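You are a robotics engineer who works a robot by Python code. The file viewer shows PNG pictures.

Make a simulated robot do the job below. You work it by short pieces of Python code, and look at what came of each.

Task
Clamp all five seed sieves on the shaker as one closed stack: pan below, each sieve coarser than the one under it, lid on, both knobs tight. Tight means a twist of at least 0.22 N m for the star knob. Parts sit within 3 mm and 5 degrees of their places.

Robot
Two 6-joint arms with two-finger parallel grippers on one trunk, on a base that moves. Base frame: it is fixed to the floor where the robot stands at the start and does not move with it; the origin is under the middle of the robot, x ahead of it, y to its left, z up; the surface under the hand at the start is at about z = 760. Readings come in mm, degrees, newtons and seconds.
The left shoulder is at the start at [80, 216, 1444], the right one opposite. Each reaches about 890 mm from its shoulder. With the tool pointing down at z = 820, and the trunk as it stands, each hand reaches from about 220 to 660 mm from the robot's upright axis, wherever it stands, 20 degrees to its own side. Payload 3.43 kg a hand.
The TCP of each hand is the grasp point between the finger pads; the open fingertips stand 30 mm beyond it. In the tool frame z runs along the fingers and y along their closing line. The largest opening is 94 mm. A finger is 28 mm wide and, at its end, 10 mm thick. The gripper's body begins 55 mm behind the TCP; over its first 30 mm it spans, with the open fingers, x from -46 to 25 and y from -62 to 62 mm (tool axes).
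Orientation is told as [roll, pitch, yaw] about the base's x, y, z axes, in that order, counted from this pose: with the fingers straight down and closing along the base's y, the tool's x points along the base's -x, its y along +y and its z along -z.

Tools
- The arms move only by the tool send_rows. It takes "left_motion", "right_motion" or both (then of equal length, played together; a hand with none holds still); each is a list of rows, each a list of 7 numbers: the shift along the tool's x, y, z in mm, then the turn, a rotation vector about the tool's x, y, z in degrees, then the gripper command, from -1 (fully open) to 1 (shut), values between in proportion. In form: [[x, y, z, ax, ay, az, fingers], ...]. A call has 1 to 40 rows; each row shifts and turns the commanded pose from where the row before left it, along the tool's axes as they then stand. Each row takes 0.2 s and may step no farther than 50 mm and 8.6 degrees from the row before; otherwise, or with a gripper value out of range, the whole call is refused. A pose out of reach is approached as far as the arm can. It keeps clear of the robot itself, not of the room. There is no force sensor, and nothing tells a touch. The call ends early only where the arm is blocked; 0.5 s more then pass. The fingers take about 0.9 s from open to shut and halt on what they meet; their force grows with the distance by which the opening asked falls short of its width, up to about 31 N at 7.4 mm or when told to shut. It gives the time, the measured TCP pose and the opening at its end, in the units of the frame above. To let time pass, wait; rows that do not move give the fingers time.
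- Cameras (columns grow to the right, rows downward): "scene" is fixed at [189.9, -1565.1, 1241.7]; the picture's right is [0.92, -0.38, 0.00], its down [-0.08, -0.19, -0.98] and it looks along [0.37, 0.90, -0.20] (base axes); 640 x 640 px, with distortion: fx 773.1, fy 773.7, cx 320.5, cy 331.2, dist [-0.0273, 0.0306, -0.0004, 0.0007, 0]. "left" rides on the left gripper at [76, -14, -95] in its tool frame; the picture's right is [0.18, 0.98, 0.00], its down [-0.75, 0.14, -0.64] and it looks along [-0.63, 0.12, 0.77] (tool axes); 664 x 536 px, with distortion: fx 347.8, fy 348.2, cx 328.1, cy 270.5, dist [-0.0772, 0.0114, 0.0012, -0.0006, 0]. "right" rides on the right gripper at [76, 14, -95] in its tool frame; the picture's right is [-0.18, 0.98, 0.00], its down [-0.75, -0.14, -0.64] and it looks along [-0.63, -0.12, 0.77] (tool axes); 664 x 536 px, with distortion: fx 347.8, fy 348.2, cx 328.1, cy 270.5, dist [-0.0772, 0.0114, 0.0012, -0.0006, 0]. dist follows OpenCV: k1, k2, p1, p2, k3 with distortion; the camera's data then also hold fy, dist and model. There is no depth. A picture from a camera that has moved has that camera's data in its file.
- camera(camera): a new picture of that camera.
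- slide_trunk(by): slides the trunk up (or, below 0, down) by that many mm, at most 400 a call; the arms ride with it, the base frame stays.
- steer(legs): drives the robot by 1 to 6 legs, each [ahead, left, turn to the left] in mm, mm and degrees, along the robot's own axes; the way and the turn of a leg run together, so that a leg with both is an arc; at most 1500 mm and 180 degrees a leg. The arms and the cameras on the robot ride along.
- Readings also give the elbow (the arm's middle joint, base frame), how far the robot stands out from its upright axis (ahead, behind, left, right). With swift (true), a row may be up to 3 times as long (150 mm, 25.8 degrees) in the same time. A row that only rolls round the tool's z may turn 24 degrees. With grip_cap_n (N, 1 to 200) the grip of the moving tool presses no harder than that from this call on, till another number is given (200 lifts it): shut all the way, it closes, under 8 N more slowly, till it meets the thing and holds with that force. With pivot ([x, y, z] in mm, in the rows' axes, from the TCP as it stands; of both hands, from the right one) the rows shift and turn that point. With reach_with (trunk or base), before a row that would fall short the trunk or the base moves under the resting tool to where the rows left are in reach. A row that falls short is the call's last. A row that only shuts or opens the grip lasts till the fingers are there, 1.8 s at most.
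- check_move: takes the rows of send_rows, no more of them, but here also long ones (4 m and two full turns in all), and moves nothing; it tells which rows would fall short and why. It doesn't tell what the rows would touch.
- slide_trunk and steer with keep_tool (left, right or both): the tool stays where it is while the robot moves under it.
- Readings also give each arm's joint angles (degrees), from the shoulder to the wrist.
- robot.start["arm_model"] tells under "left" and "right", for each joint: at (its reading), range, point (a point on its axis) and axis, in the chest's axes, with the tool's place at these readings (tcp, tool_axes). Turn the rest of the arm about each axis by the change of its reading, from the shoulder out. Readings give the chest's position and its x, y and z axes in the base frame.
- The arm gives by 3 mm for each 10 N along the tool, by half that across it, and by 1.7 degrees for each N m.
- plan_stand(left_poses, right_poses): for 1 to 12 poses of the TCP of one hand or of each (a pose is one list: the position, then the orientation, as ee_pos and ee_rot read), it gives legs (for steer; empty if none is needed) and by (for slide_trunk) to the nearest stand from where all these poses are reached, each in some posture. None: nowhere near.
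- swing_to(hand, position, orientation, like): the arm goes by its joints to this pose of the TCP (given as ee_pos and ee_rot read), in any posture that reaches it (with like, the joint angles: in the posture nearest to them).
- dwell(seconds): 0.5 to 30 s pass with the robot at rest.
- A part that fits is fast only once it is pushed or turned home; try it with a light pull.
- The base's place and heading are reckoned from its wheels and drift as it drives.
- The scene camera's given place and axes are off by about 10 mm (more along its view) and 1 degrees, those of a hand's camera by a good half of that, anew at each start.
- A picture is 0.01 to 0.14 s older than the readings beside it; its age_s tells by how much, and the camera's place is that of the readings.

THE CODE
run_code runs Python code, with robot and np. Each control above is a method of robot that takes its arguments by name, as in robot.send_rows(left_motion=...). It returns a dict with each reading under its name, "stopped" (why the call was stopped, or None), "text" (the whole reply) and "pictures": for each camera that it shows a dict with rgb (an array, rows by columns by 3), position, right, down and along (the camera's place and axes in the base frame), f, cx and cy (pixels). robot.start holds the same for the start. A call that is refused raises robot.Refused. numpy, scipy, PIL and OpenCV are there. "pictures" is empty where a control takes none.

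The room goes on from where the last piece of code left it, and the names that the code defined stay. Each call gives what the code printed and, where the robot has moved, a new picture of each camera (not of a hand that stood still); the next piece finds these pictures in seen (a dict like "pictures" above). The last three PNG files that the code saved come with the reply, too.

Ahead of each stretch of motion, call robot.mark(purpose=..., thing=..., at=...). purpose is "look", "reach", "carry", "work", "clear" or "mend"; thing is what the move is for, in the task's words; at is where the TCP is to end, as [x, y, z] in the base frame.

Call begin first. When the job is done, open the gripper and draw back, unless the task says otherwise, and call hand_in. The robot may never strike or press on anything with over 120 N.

Request:
begin()

```text
The code runs in /workdir/runs/start0.
time_s: 0.0
left_ee_pos: [499.8, -46.3, 1000.4]
left_ee_rot: [0.0, 0.1, 0.0]
left_width: 94.2
left_joint angles: [-32.1, 24.6, 0.0, 85.7, 0.0, -110.3, 32.1]
left_elbow: [233.7, 117.3, 1127.4]
right_ee_pos: [405.3, -524.8, 999.3]
right_ee_rot: [0.1, 0.0, 0.1]
right_width: 94.1
right_joint angles: [43.5, 17.4, 0.0, 96.8, 0.0, -114.2, -43.5]
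right_elbow: [182.9, -316.9, 1107.8]
trunk travel left (down, up): [-775.0, 65.0]
robot x, y, heading: [1.9, 1.7, 0.2]
stands out: [552.0, 332.0, 312.0, 587.0]
chest position: [0.4, -0.3, 1442.5]
chest axes: [[1.0, 0.0, -0.0002], [0.0, 1.0, 0.0001], [0.0002, -0.0001, 1.0]]
at 0 s; pictures: scene, right, left
```

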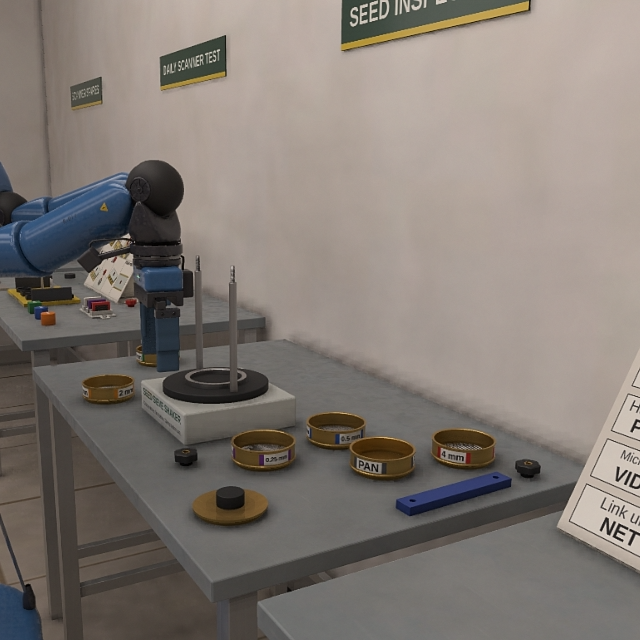

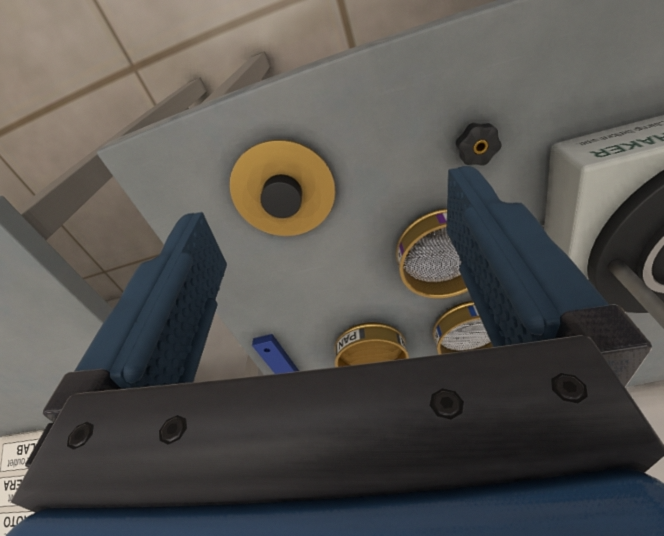

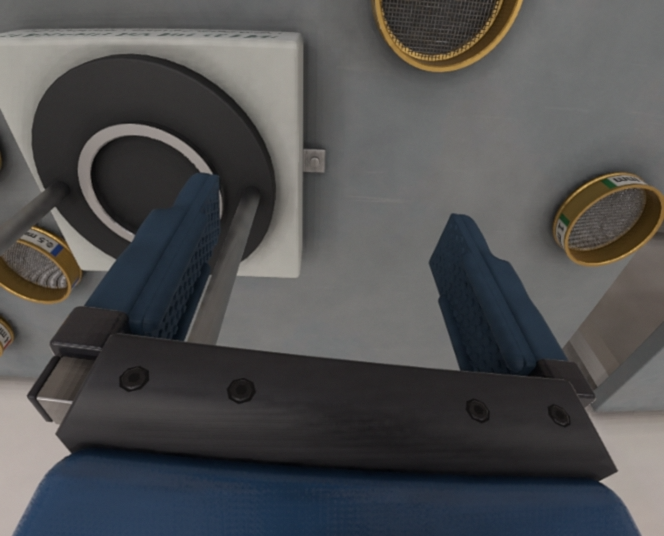

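```python
import numpy as np, cv2, json
from PIL import Image
print(robot.start.keys())
P=robot.start['pictures']
for k,v in P.items():
    print(k,{a:(b if a!='rgb' else b.shape) for a,b in v.items()})
print(json.dumps(robot.start['arm_model'],default=str))
def up(img,box,s,name):
    im=Image.fromarray(img).crop(box)
    im=im.resize((int(im.width*s),int(im.height*s)),Image.LANCZOS); im.save(name)
up(P['scene']['rgb'],(60,230,320,490),4,'a.png')
up(P['scene']['rgb'],(160,380,560,560),3.5,'b.png')
```

```text
dict_keys(['stopped', 'text', 'time_s', 'left_ee_pos', 'left_ee_rot', 'left_width', 'left_joint angles', 'left_elbow', 'right_ee_pos', 'right_ee_rot', 'right_width', 'right_joint angles', 'right_elbow', 'trunk travel left (down, up)', 'robot x, y, heading', 'stands out', 'chest position', 'chest axes', 'pictures', 'arm_model'])
scene {'position': array([  189.9, -1565.1,  1241.7]), 'right': array([ 0.9243, -0.3816,  0.    ]), 'down': array([-0.0779, -0.1887, -0.9789]), 'along': array([ 0.3736,  0.9048, -0.2042]), 'f': 773.1, 'cx': 320.5, 'cy': 331.2, 'fy': 773.7, 'dist': array([-0.0273,  0.0306, -0.0004,  0.0007,  0.    ]), 'model': 'radial', 'age_s': 0.067, 'rgb': (640, 640, 3)}
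right {'position': array([ 330.1, -508.7, 1095.5]), 'right': array([1.830e-01, 9.831e-01, 7.000e-04]), 'down': array([ 0.7542, -0.1409,  0.6413]), 'along': array([ 0.6305, -0.1168, -0.7673]), 'f': 347.8, 'cx': 328.1, 'cy': 270.5, 'fy': 348.2, 'dist': array([-0.0772,  0.0114,  0.0012, -0.0006,  0.    ]), 'model': 'radial', 'age_s': 0.036, 'rgb': (536, 664, 3)}
left {'position': array([ 424. ,  -62. , 1093.5]), 'right': array([-1.835e-01,  9.830e-01, -6.000e-04]), 'down': array([0.7547, 0.1412, 0.6407]), 'along': array([ 0.6299,  0.1171, -0.7678]), 'f': 347.8, 'cx': 328.1, 'cy': 270.5, 'fy': 348.2, 'dist': array([-0.0772,  0.0114,  0.0012, -0.0006,  0.    ]), 'model': 'radial', 'age_s': 0.02, 'rgb': (536, 664, 3)}
{"left": {"at": [-32.08, 24.58, 0.0, 85.74, 0.0, -110.32, 32.08], "range": [[-107.0, 107.0], [-66.0, 124.0], [0.0, 0.0], [2.0, 147.0], [-164.0, 164.0], [-115.0, 115.0], [-172.0, 172.0]], "point": [[79.7, 215.8, 102.1], [79.7, 215.8, 0.2], [118.0, 191.8, -98.7], [236.0, 117.8, -314.0], [327.6, 60.4, -313.4], [499.2, -47.1, -238.3], [499.2, -47.1, -308.3]], "axis": [[-0.0002, 0.0001, 1.0], [-0.5311, -0.8473, 0.0], [0.0, 0.0, 0.0], [-0.5311, -0.8473, 0.0], [-0.7945, 0.498, -0.3475], [-0.5311, -0.8473, 0.0], [-0.0002, 0.0001, 1.0]], "slides": [false, false, false, false, false, false, false], "tcp": [499.3, -47.1, -443.3], "tool_axes": [[-1.0, 0.0, -0.0002], [0.0, 1.0, -0.0001], [0.0002, -0.0001, -1.0]]}, "right": {"at": [43.5, 17.39, 0.0, 96.77, 0.0, -114.15, -43.5], "range": [[-107.0, 107.0], [-66.0, 124.0], [0.0, 0.0], [2.0, 147.0], [-164.0, 164.0], [-115.0, 115.0], [-172.0, 172.0]], "point": [[79.7, -215.4, 102.1], [79.7, -215.4, 0.3], [103.3, -237.8, -103.5], [184.0, -314.4, -334.5], [262.2, -388.6, -326.7], [405.1, -524.3, -238.3], [405.1, -524.3, -308.3]], "axis":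 [[0.0002, -0.0001, -1.0], [-0.6884, -0.7253, -0.0001], [0.0, 0.0, 0.0], [-0.6884, -0.7253, -0.0001], [0.6617, -0.6281, 0.4094], [-0.6884, -0.7253, 0.0], [0.0002, -0.0002, -1.0]], "slides": [false, false, false, false, false, false, false], "tcp": [405.1, -524.3, -443.3], "tool_axes": [[-1.0, 0.0, -0.0002], [0.0, 1.0, -0.0002], [0.0002, -0.0002, -1.0]]}}
at 0 s; pictures: a.png, b.png
```

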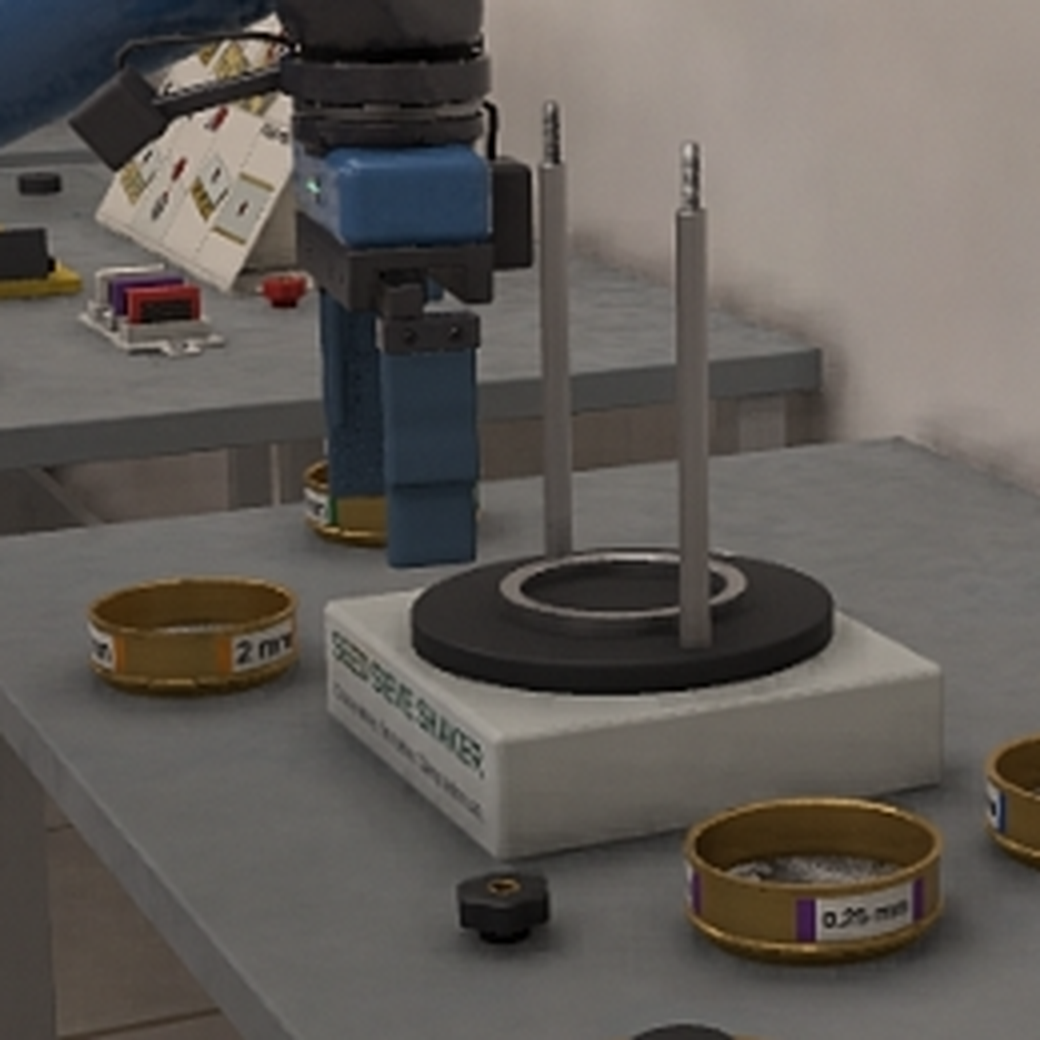

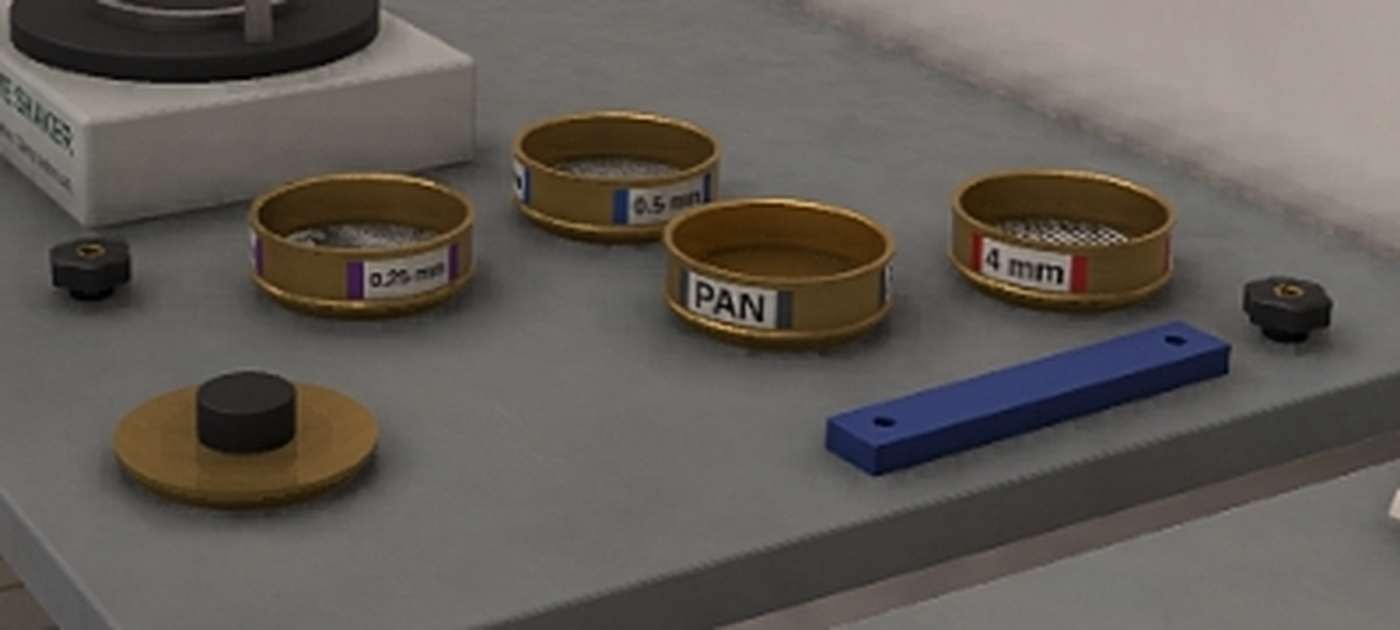

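```python
def ray(c,u,v):
    K=np.array([[c['f'],0,c['cx']],[0,c['fy'],c['cy']],[0,0,1.]])
    p=cv2.undistortPointsIter(np.array([[[u,v]]],float),K,np.array(c['dist'],float),None,None,(cv2.TERM_CRITERIA_COUNT|cv2.TERM_CRITERIA_EPS,50,1e-10))[0,0]
    d=p[0]*np.array(c['right'])+p[1]*np.array(c['down'])+np.array(c['along'])
    return np.array(c['position'],float),d/np.linalg.norm(d)
def onz(c,u,v,z):
    o,d=ray(c,u,v); return o+d*(z-o[2])/d[2]
def proj(c,X):
    X=np.atleast_2d(np.array(X,float))-np.array(c['position'])
    x=X@np.array(c['right']);y=X@np.array(c['down']);z=X@np.array(c['along'])
    x=x/z;y=y/z;k1,k2,p1,p2,k3=c['dist'];r2=x*x+y*y
    f=1+k1*r2+k2*r2**2+k3*r2**3
    xd=x*f+2*p1*x*y+p2*(r2+2*x*x);yd=y*f+p1*(r2+2*y*y)+2*p2*x*y
    return np.c_[xd*c['f']+c['cx'],yd*c['fy']+c['cy']]
def tri(obs):
    A=np.zeros((3,3));b=np.zeros(3)
    for c,u,v in obs:
        o,d=ray(c,u,v);M=np.eye(3)-np.outer(d,d);A+=M;b+=M@o
    X=np.linalg.solve(A,b)
    return X,[np.round(proj(c,X)[0]-[u,v],1) for c,u,v in obs]
def crop(img,box,s,name,grid=None,gain=1.0):
    x0,y0,x1,y1=box
    im=Image.fromarray(np.clip(img.astype(float)*gain,0,255).astype(np.uint8)).crop(box)
    im=np.array(im.resize((int(im.width*s),int(im.height*s)),Image.BICUBIC))
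    if grid:
        for x in range((x0//grid+1)*grid,x1,grid):
            X=int((x-x0+.5)*s);cv2.line(im,(X,0),(X,10),(255,255,0),1);cv2.putText(im,str(x),(X-12,22),0,0.4,(255,255,0),1)
        for y in range((y0//grid+1)*grid,y1,grid):
            Y=int((y-y0+.5)*s);cv2.line(im,(0,Y),(10,Y),(255,255,0),1);cv2.putText(im,str(y),(12,Y+4),0,0.4,(255,255,0),1)
    Image.fromarray(im).save(name)
S0,R0,L0=P['scene'],P['right'],P['left']
crop(R0['rgb'],(200,90,664,400),2.8,'a.png',20,1.3)
crop(L0['rgb'],(0,0,340,360),3.5,'b.png',20,1.3)
crop(L0['rgb'],(340,0,664,290),4,'c.png',20,1.3)
```

```text
at 0 s; pictures: a.png, b.png, c.png
```

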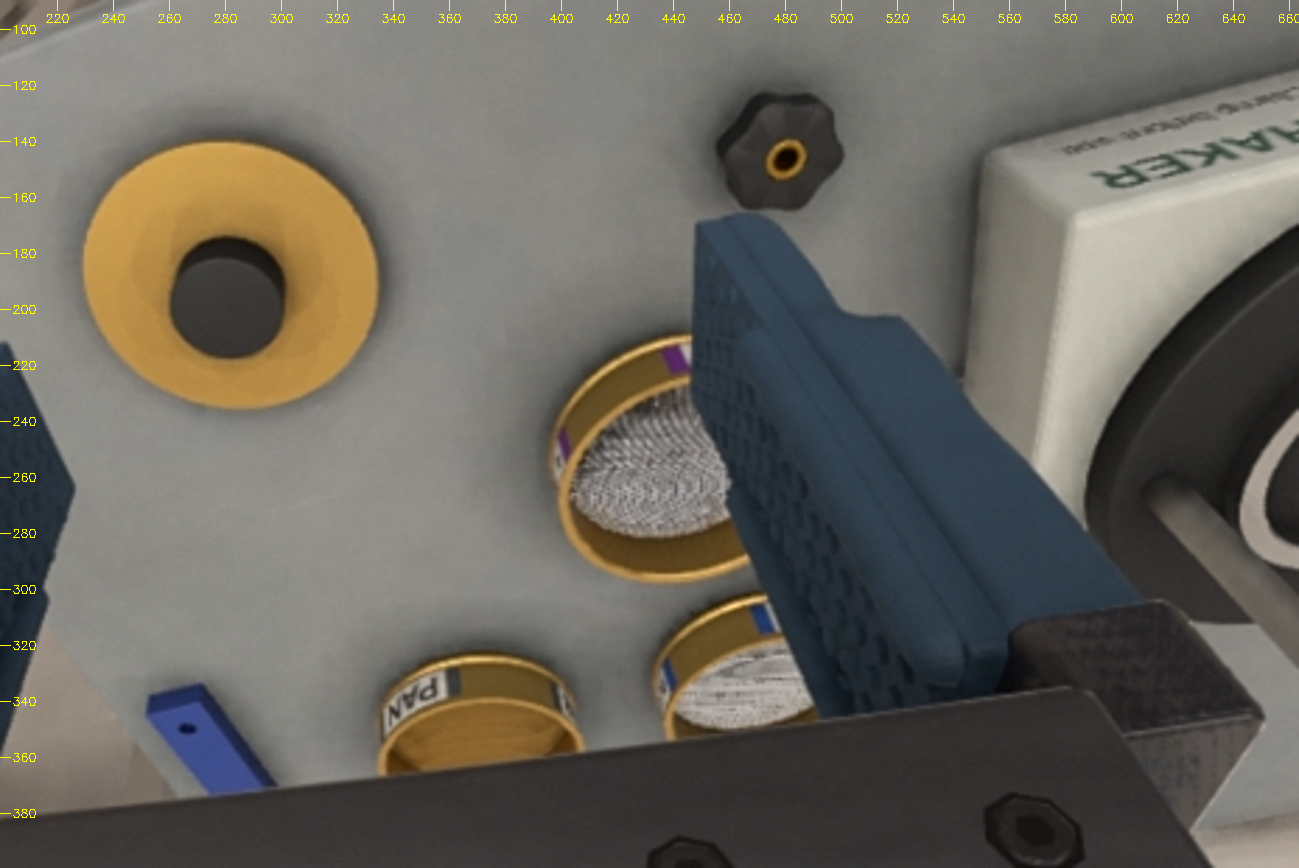

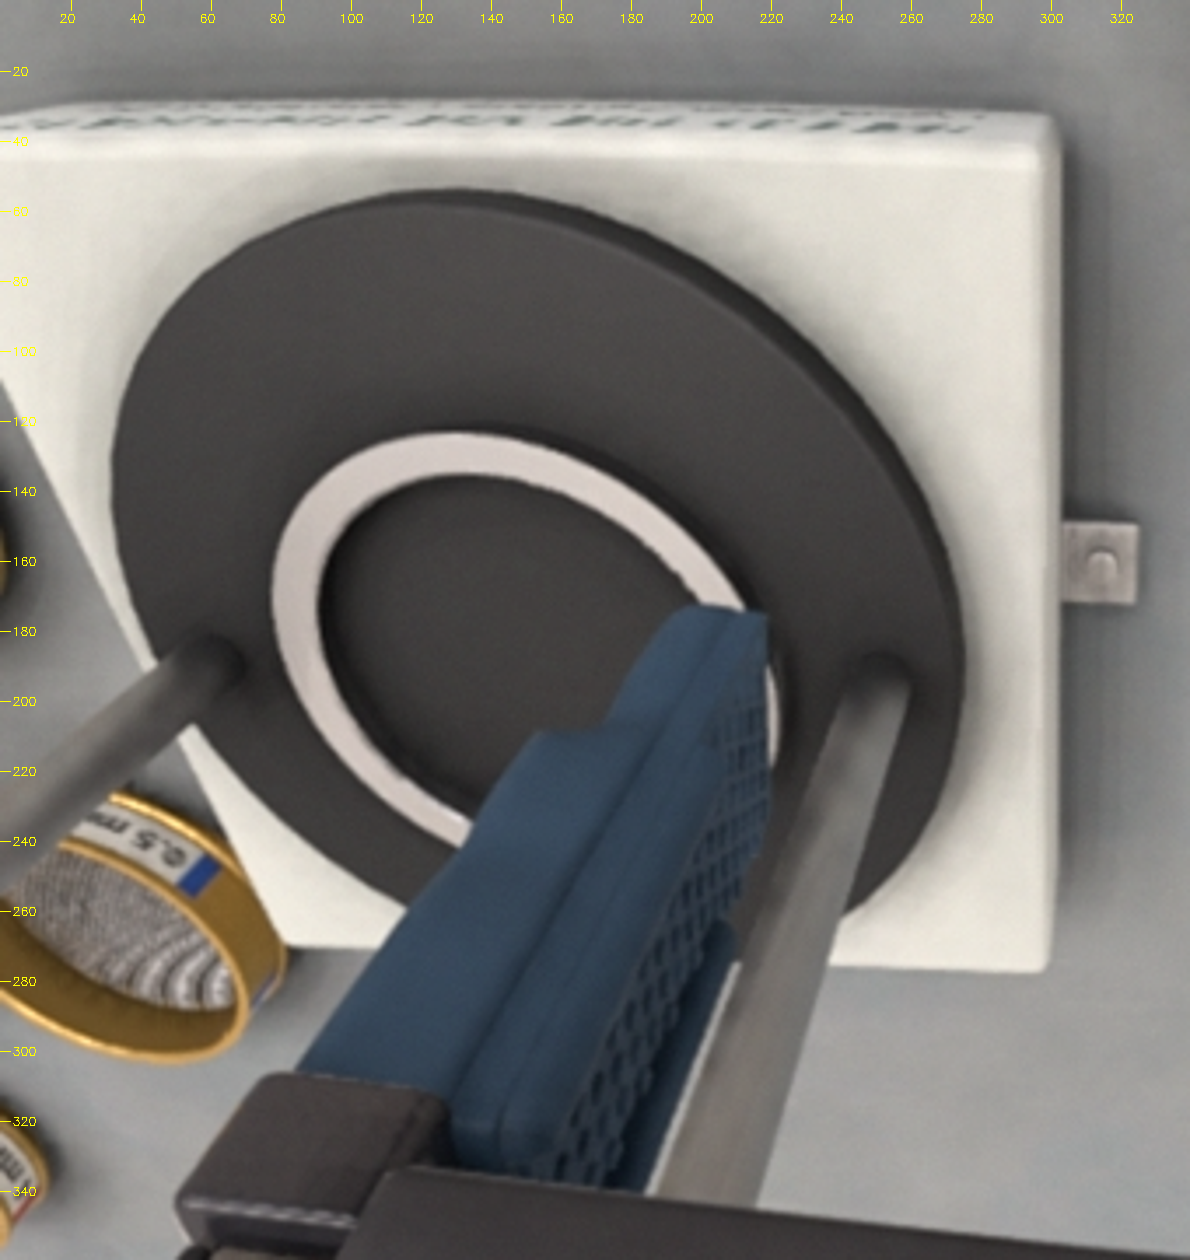

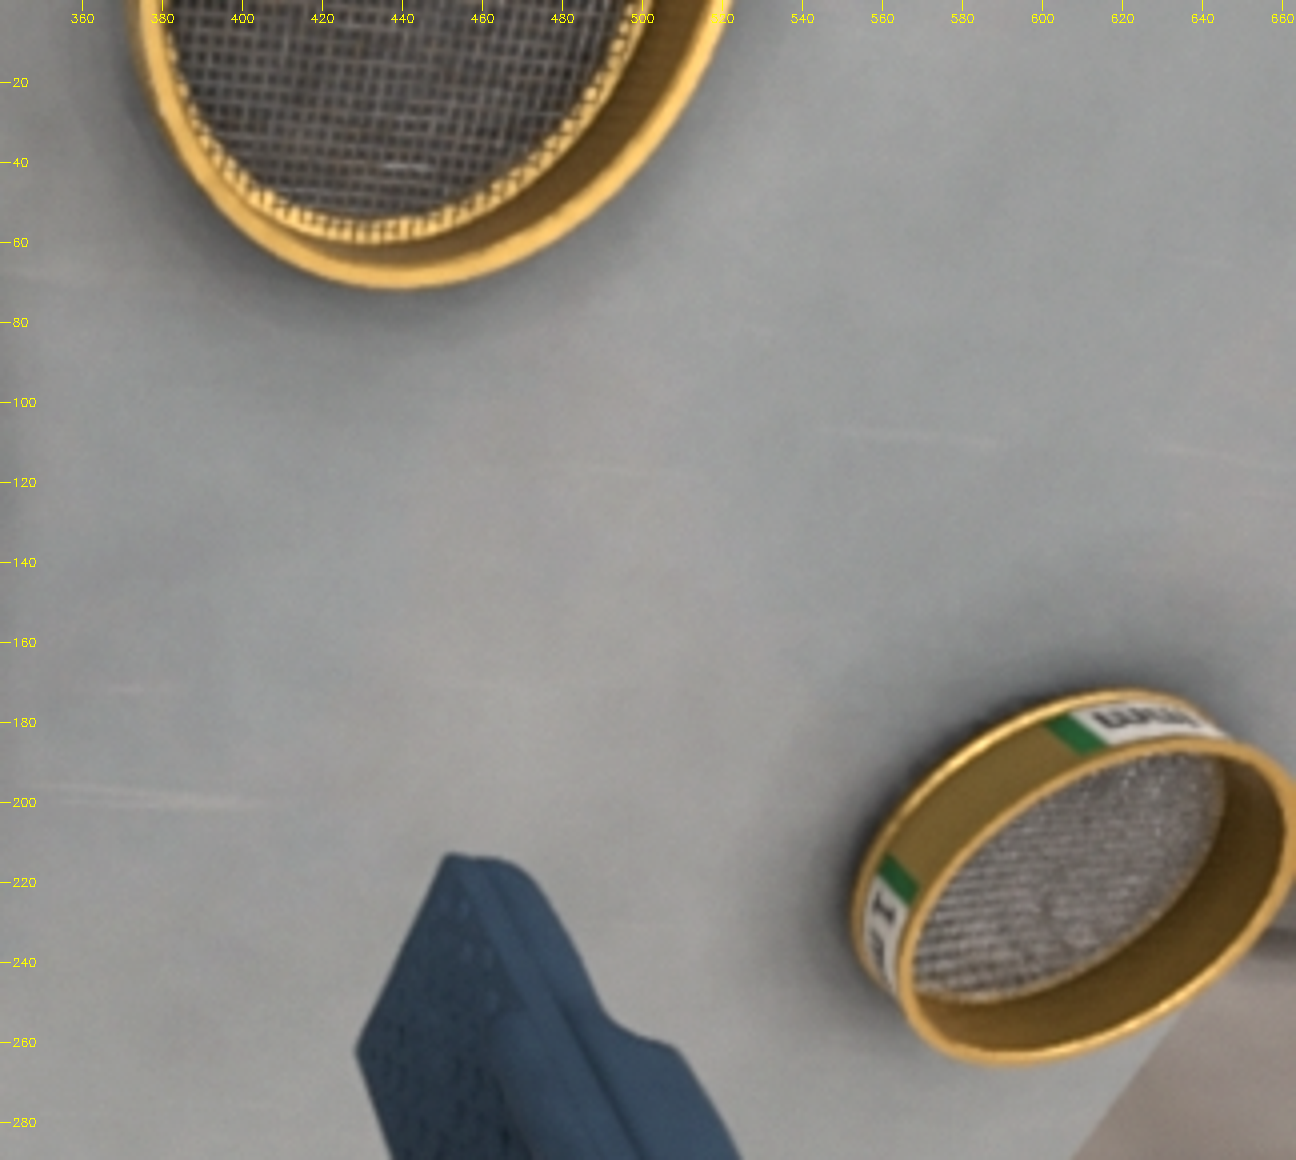

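```python
def A(x,y): return (60+x/4-.5,230+y/4-.5)
def B(x,y): return (160+x/3.5-.5,380+y/3.5-.5)
def Ra(x,y): return (200+x/2.8-.5,90+y/2.8-.5)
def Lb(x,y): return (x/3.5-.5,y/3.5-.5)
def Lc(x,y): return (340+x/4-.5,y/4-.5)
np.set_printoptions(precision=1,suppress=True)
print('knob1 top',tri([(S0,*A(503,886)),(R0,*Ra(786,159))]))
print('lid knob top',tri([(S0,*B(246,390)),(R0,*Ra(228,307))]))
print('bar hole',tri([(S0,*B(884,422)),(R0,*Ra(187,728))]))
print('rod R base',tri([(S0,*A(695,643)),(R0,*Ra(1170,500)),(L0,*Lb(212,668))]))
print('rod R base',tri([(R0,*Ra(1170,500)),(L0,*Lb(212,668))]))
print('rod L base',tri([(S0,*A(558,558)),(L0,*Lb(878,680))]))
print('box corner top',tri([(S0,*A(497,738)),(R0,*Ra(1075,218))]))
print('box corner top FL',tri([(S0,*A(328,604)),(L0,*Lb(1040,160))]))
print('box corner top BR',tri([(S0,*A(941,664)),(L0,*Lb(288,945))]))
for n,p in dict(s025=B(362,203),s05=B(617,146),pan=B(779,236),s4=B(1063,203),s2=A(194,603),bh1=B(884,422),bh2=B(1175,340),k2=B(1288,290)).items():
    print(n,[onz(S0,*p,z) for z in (772,780,790)])
print('s1',onz(L0,*Lc(1098,900),790))
```

```text
knob1 top (array([ 445.6, -400.6,  805.3]), [array([ 5.6, -2.9]), array([ -0.2, -12.2])])
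lid knob top (array([ 466.5, -579.1,  804.9]), [array([ 5. , -3.1]), array([-1.3, -8.8])])
bar hole (array([ 704.1, -667.9,  787.2]), [array([ 2. , -2.9]), array([-0.4, -3.6])])
rod R base (array([ 575.2, -257. ,  848.1]), [array([8.8, 0.5]), array([14.1, -6.9]), array([-9. , -8.9])])
rod R base (array([ 589.8, -259.8,  838.5]), [array([ 0.1, -1.2]), array([-0.4,  1.4])])
rod L base (array([543.3, -95.6, 858.5]), [array([ 4.1, -2.5]), array([  2.6, -12.8])])
box corner top (array([ 458.3, -334. ,  846. ]), [array([ 4.6, -2.8]), array([ -0.1, -11.8])])
box corner top FL (array([439.1, -74.9, 838. ]), [array([ 7.7, -1.4]), array([  6.4, -26.2])])
box corner top BR (array([ 677.2, -265.3,  832.7]), [array([ 1.3, -1.4]), array([ 0.8, -3.5])])
s025 [array([ 597.4, -307.3,  772. ]), array([ 590.5, -328.7,  780. ]), array([ 581.8, -355.5,  790. ])]
s05 [array([ 755.1, -272.8,  772. ]), array([ 745.4, -294.8,  780. ]), array([ 733.4, -322.4,  790. ])]
pan [array([ 773.2, -432. ,  772. ]), array([ 763.3, -451.3,  780. ]), array([ 750.9, -475.4,  790. ])]
s4 [array([ 929.6, -444.7,  772. ]), array([ 917. , -463.8,  780. ]), array([ 901.3, -487.7,  790. ])]
s2 [array([390.7, 194.2, 772. ]), array([387.3, 164.2, 780. ]), array([383. , 126.8, 790. ])]
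bh1 [array([ 713.5, -646.1,  772. ]), array([ 704.5, -661.7,  780. ]), array([ 693.4, -681.3,  790. ])]
bh2 [array([ 876.6, -618.9,  772. ]), array([ 864.9, -635. ,  780. ]), array([ 850.3, -655.1,  790. ])]
k2 [array([ 961. , -588.6,  772. ]), array([ 947.9, -605.2,  780. ]), array([ 931.5, -626. ,  790. ])]
s1 [552.7 274.7 790. ]
at 0 s; pictures: none, as the robot has not moved
```

```python
def shot(name,n=4):
    cs=[robot.camera(camera=name)['pictures'][name] for i in range(n)]
    c=dict(cs[-1]); c['rgb']=np.mean([k['rgb'].astype(float) for k in cs],0)
    return c
S0=shot('scene',8);R0=shot('right',6);L0=shot('left',6)
print(S0['position'],R0['position'],L0['position'])
r=robot.camera(camera='right');print(r['text'])
crop(S0['rgb'],(0,300,340,640),3.5,'a.png',20,1.5)
crop(S0['rgb'],(80,150,250,400),5,'b.png',10,1.5)
crop(S0['rgb'],(130,350,310,480),7,'c.png',10,1.5)
```

```text
[  189.9 -1565.1  1241.7] [ 330.1 -508.7 1095.5] [ 424.   -62.  1093.5]
taken
at 0 s; pictures: a.png, b.png, c.png
```

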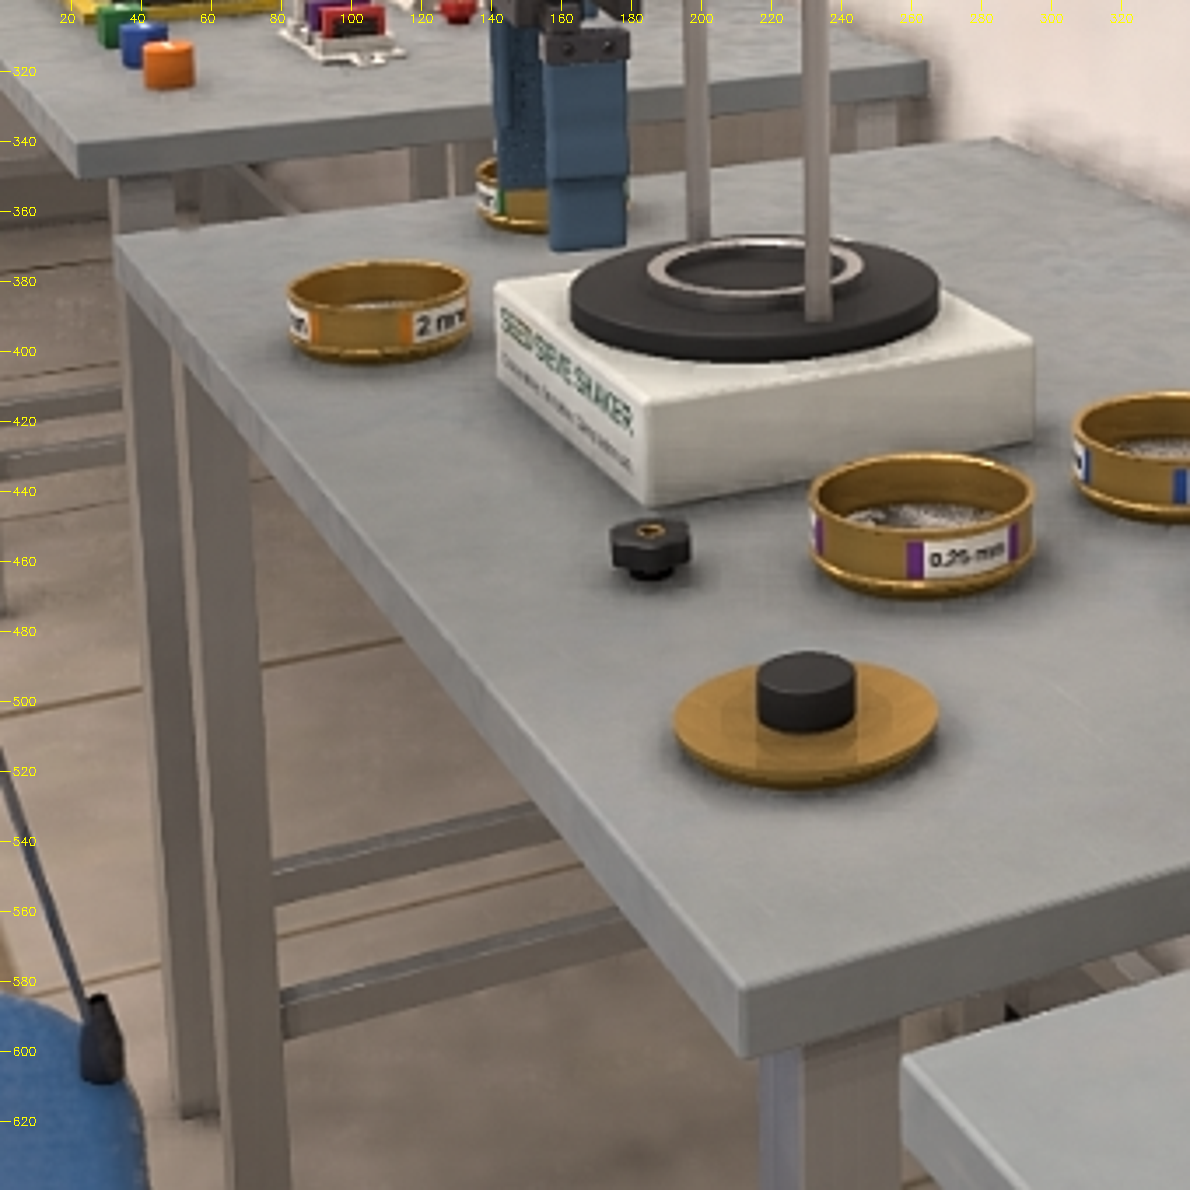

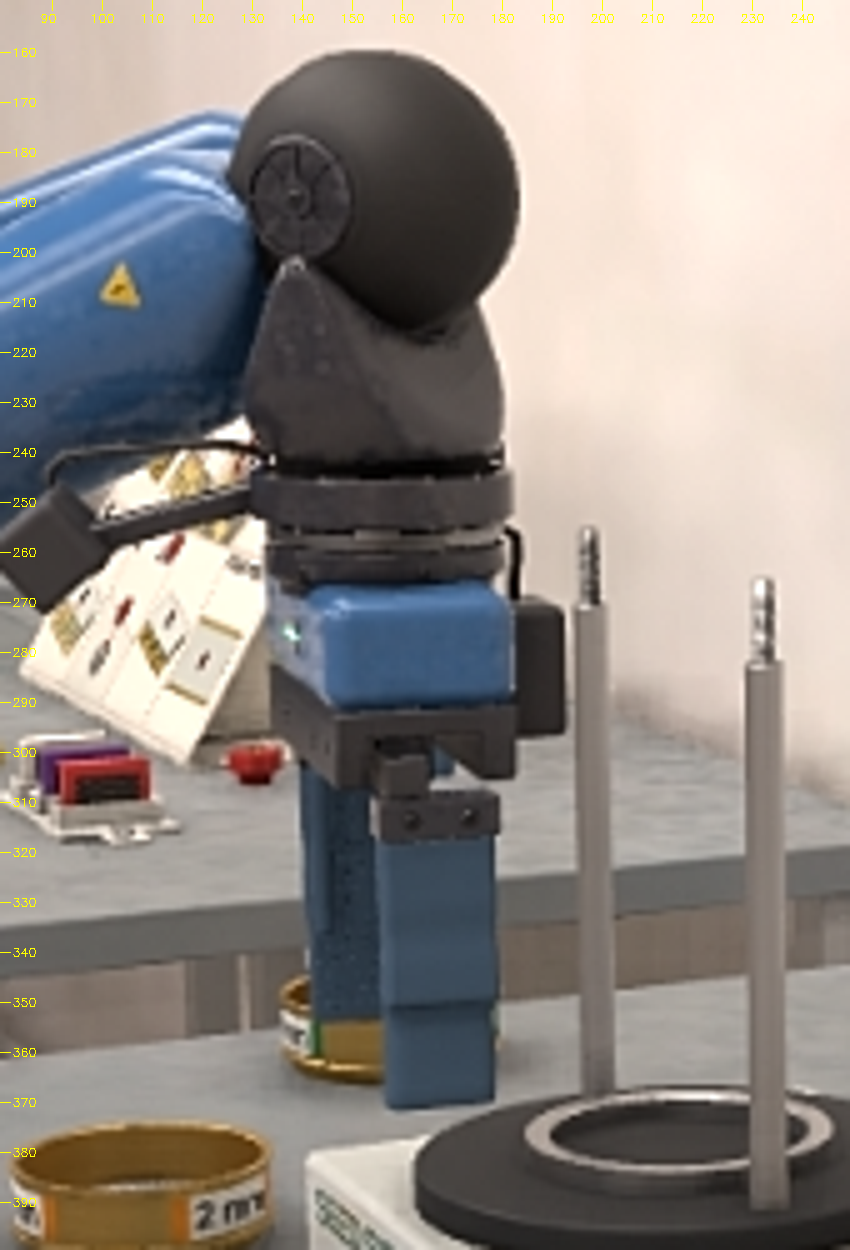

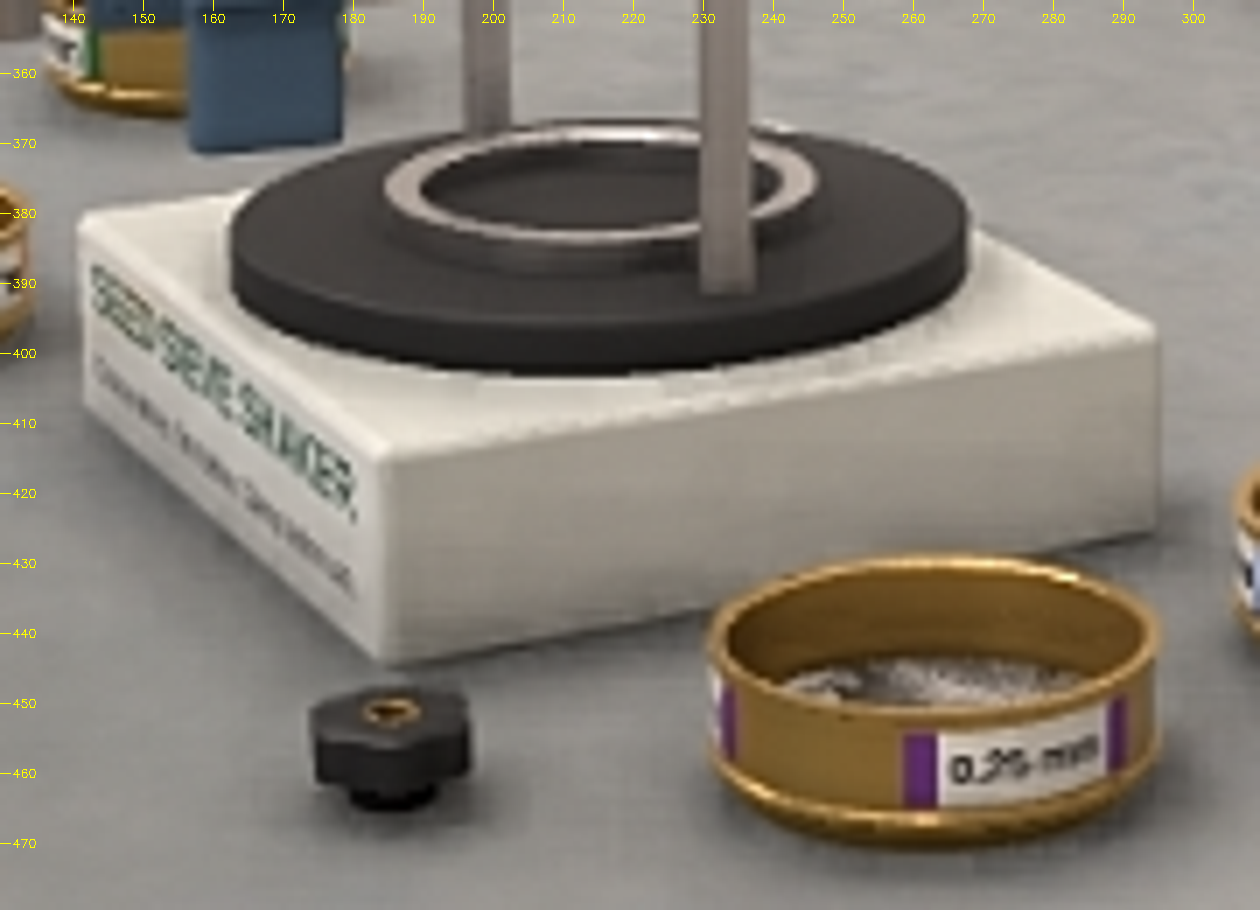

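```python
crop(S0['rgb'],(295,400,435,490),9,'a.png',10,1.5)
crop(S0['rgb'],(385,415,555,525),8,'b.png',10,1.5)
crop(R0['rgb'],(80,120,260,400),4.5,'c.png',10,1.5)
```

```text
at 0 s; pictures: a.png, b.png, c.png
```

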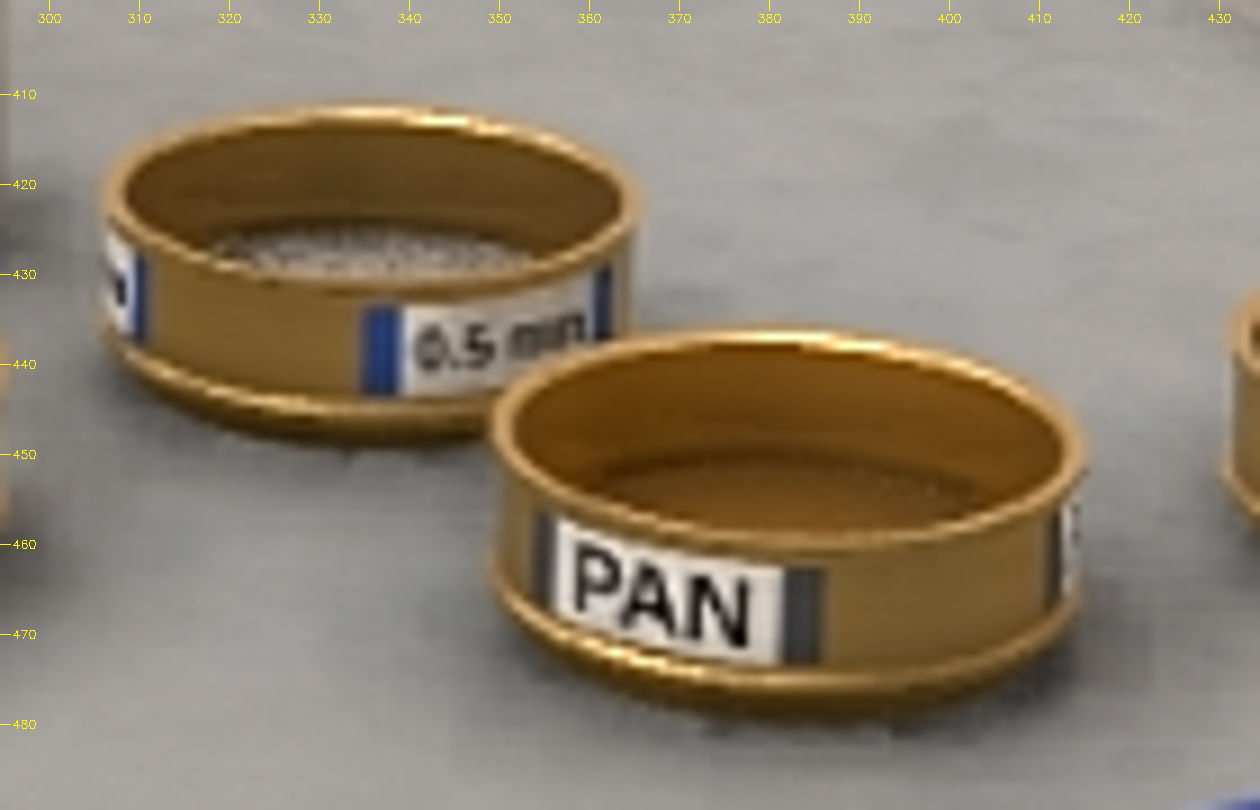

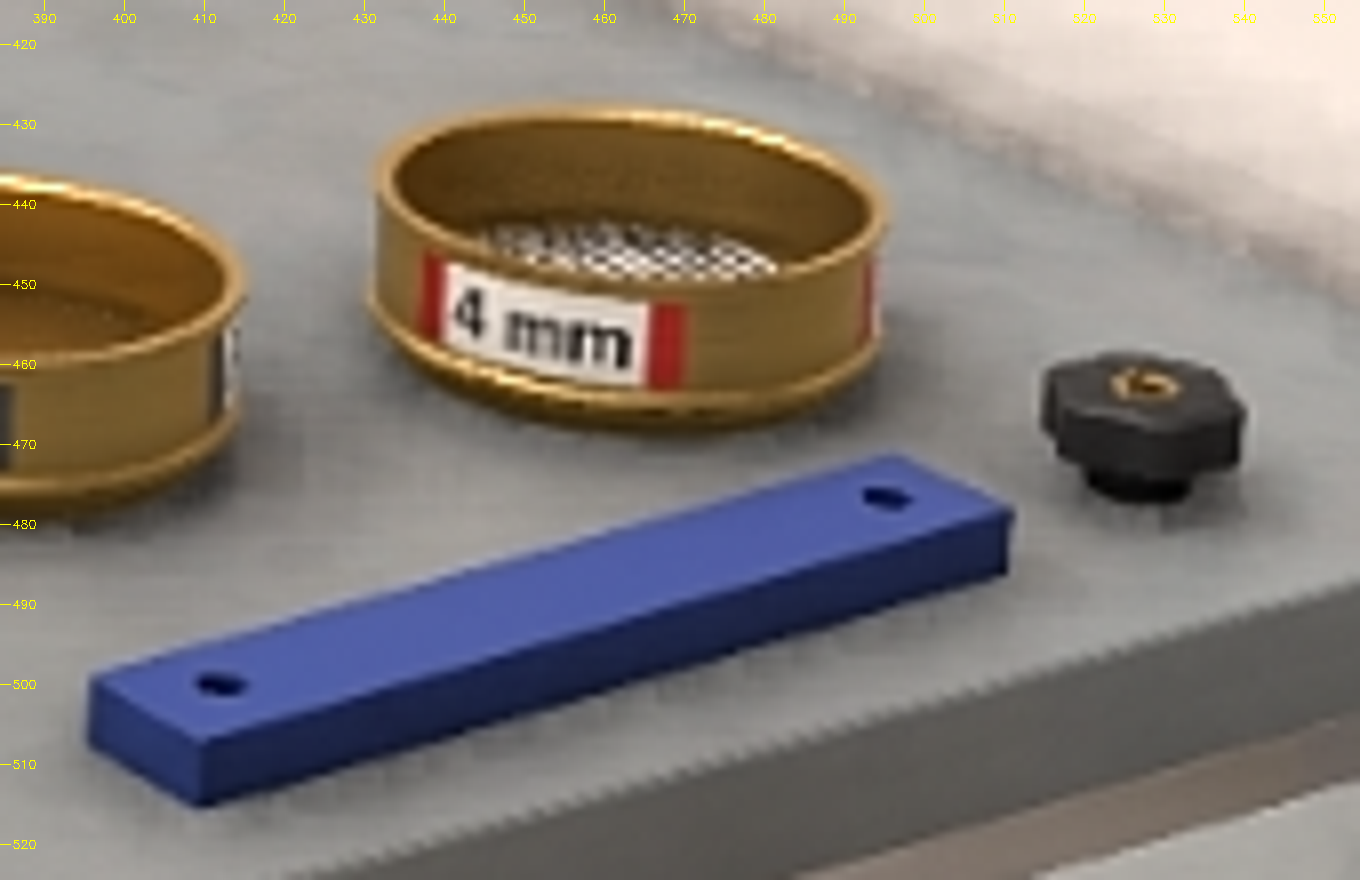

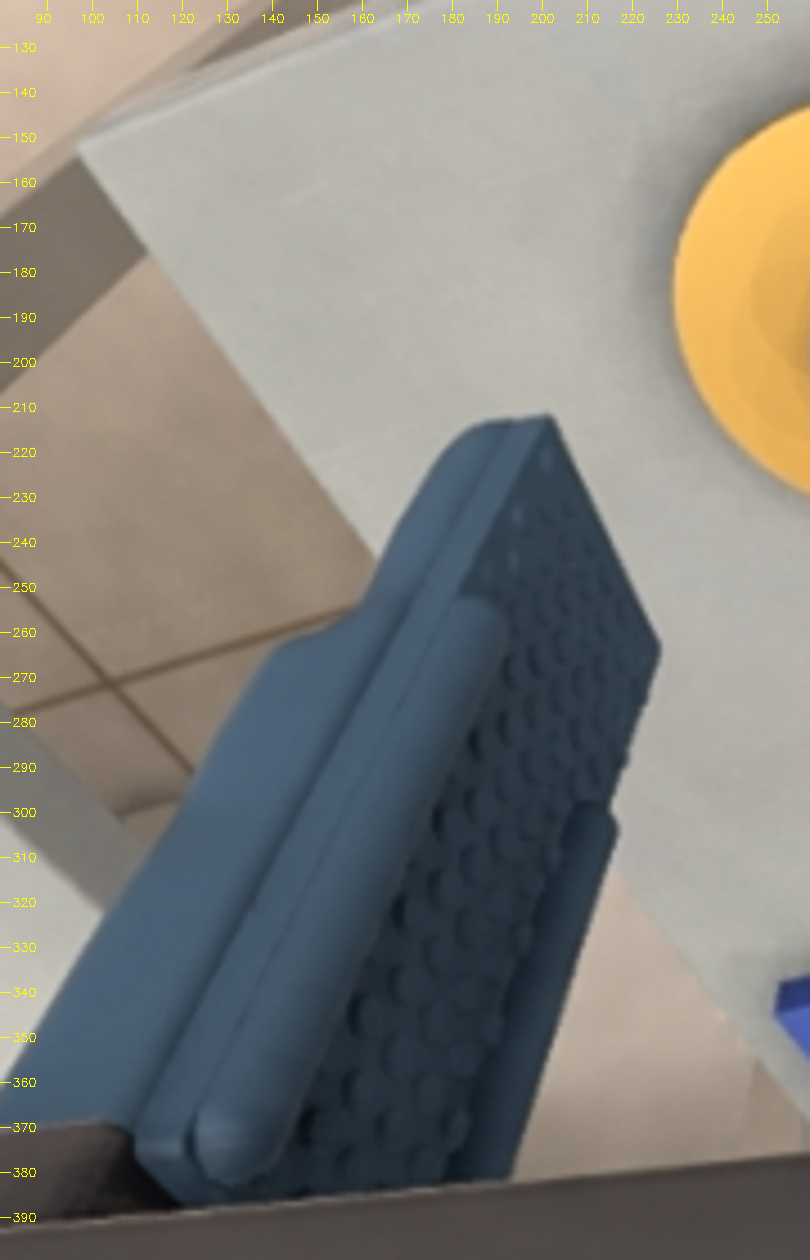

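```python
crop(R0['rgb'],(420,100,664,330),5.5,'a.png',10,1.6)
crop(L0['rgb'],(140,150,260,300),8,'b.png',10,1.8)
crop(L0['rgb'],(410,190,530,320),8,'c.png',10,1.8)
```

```text
at 0 s; pictures: a.png, b.png, c.png
```

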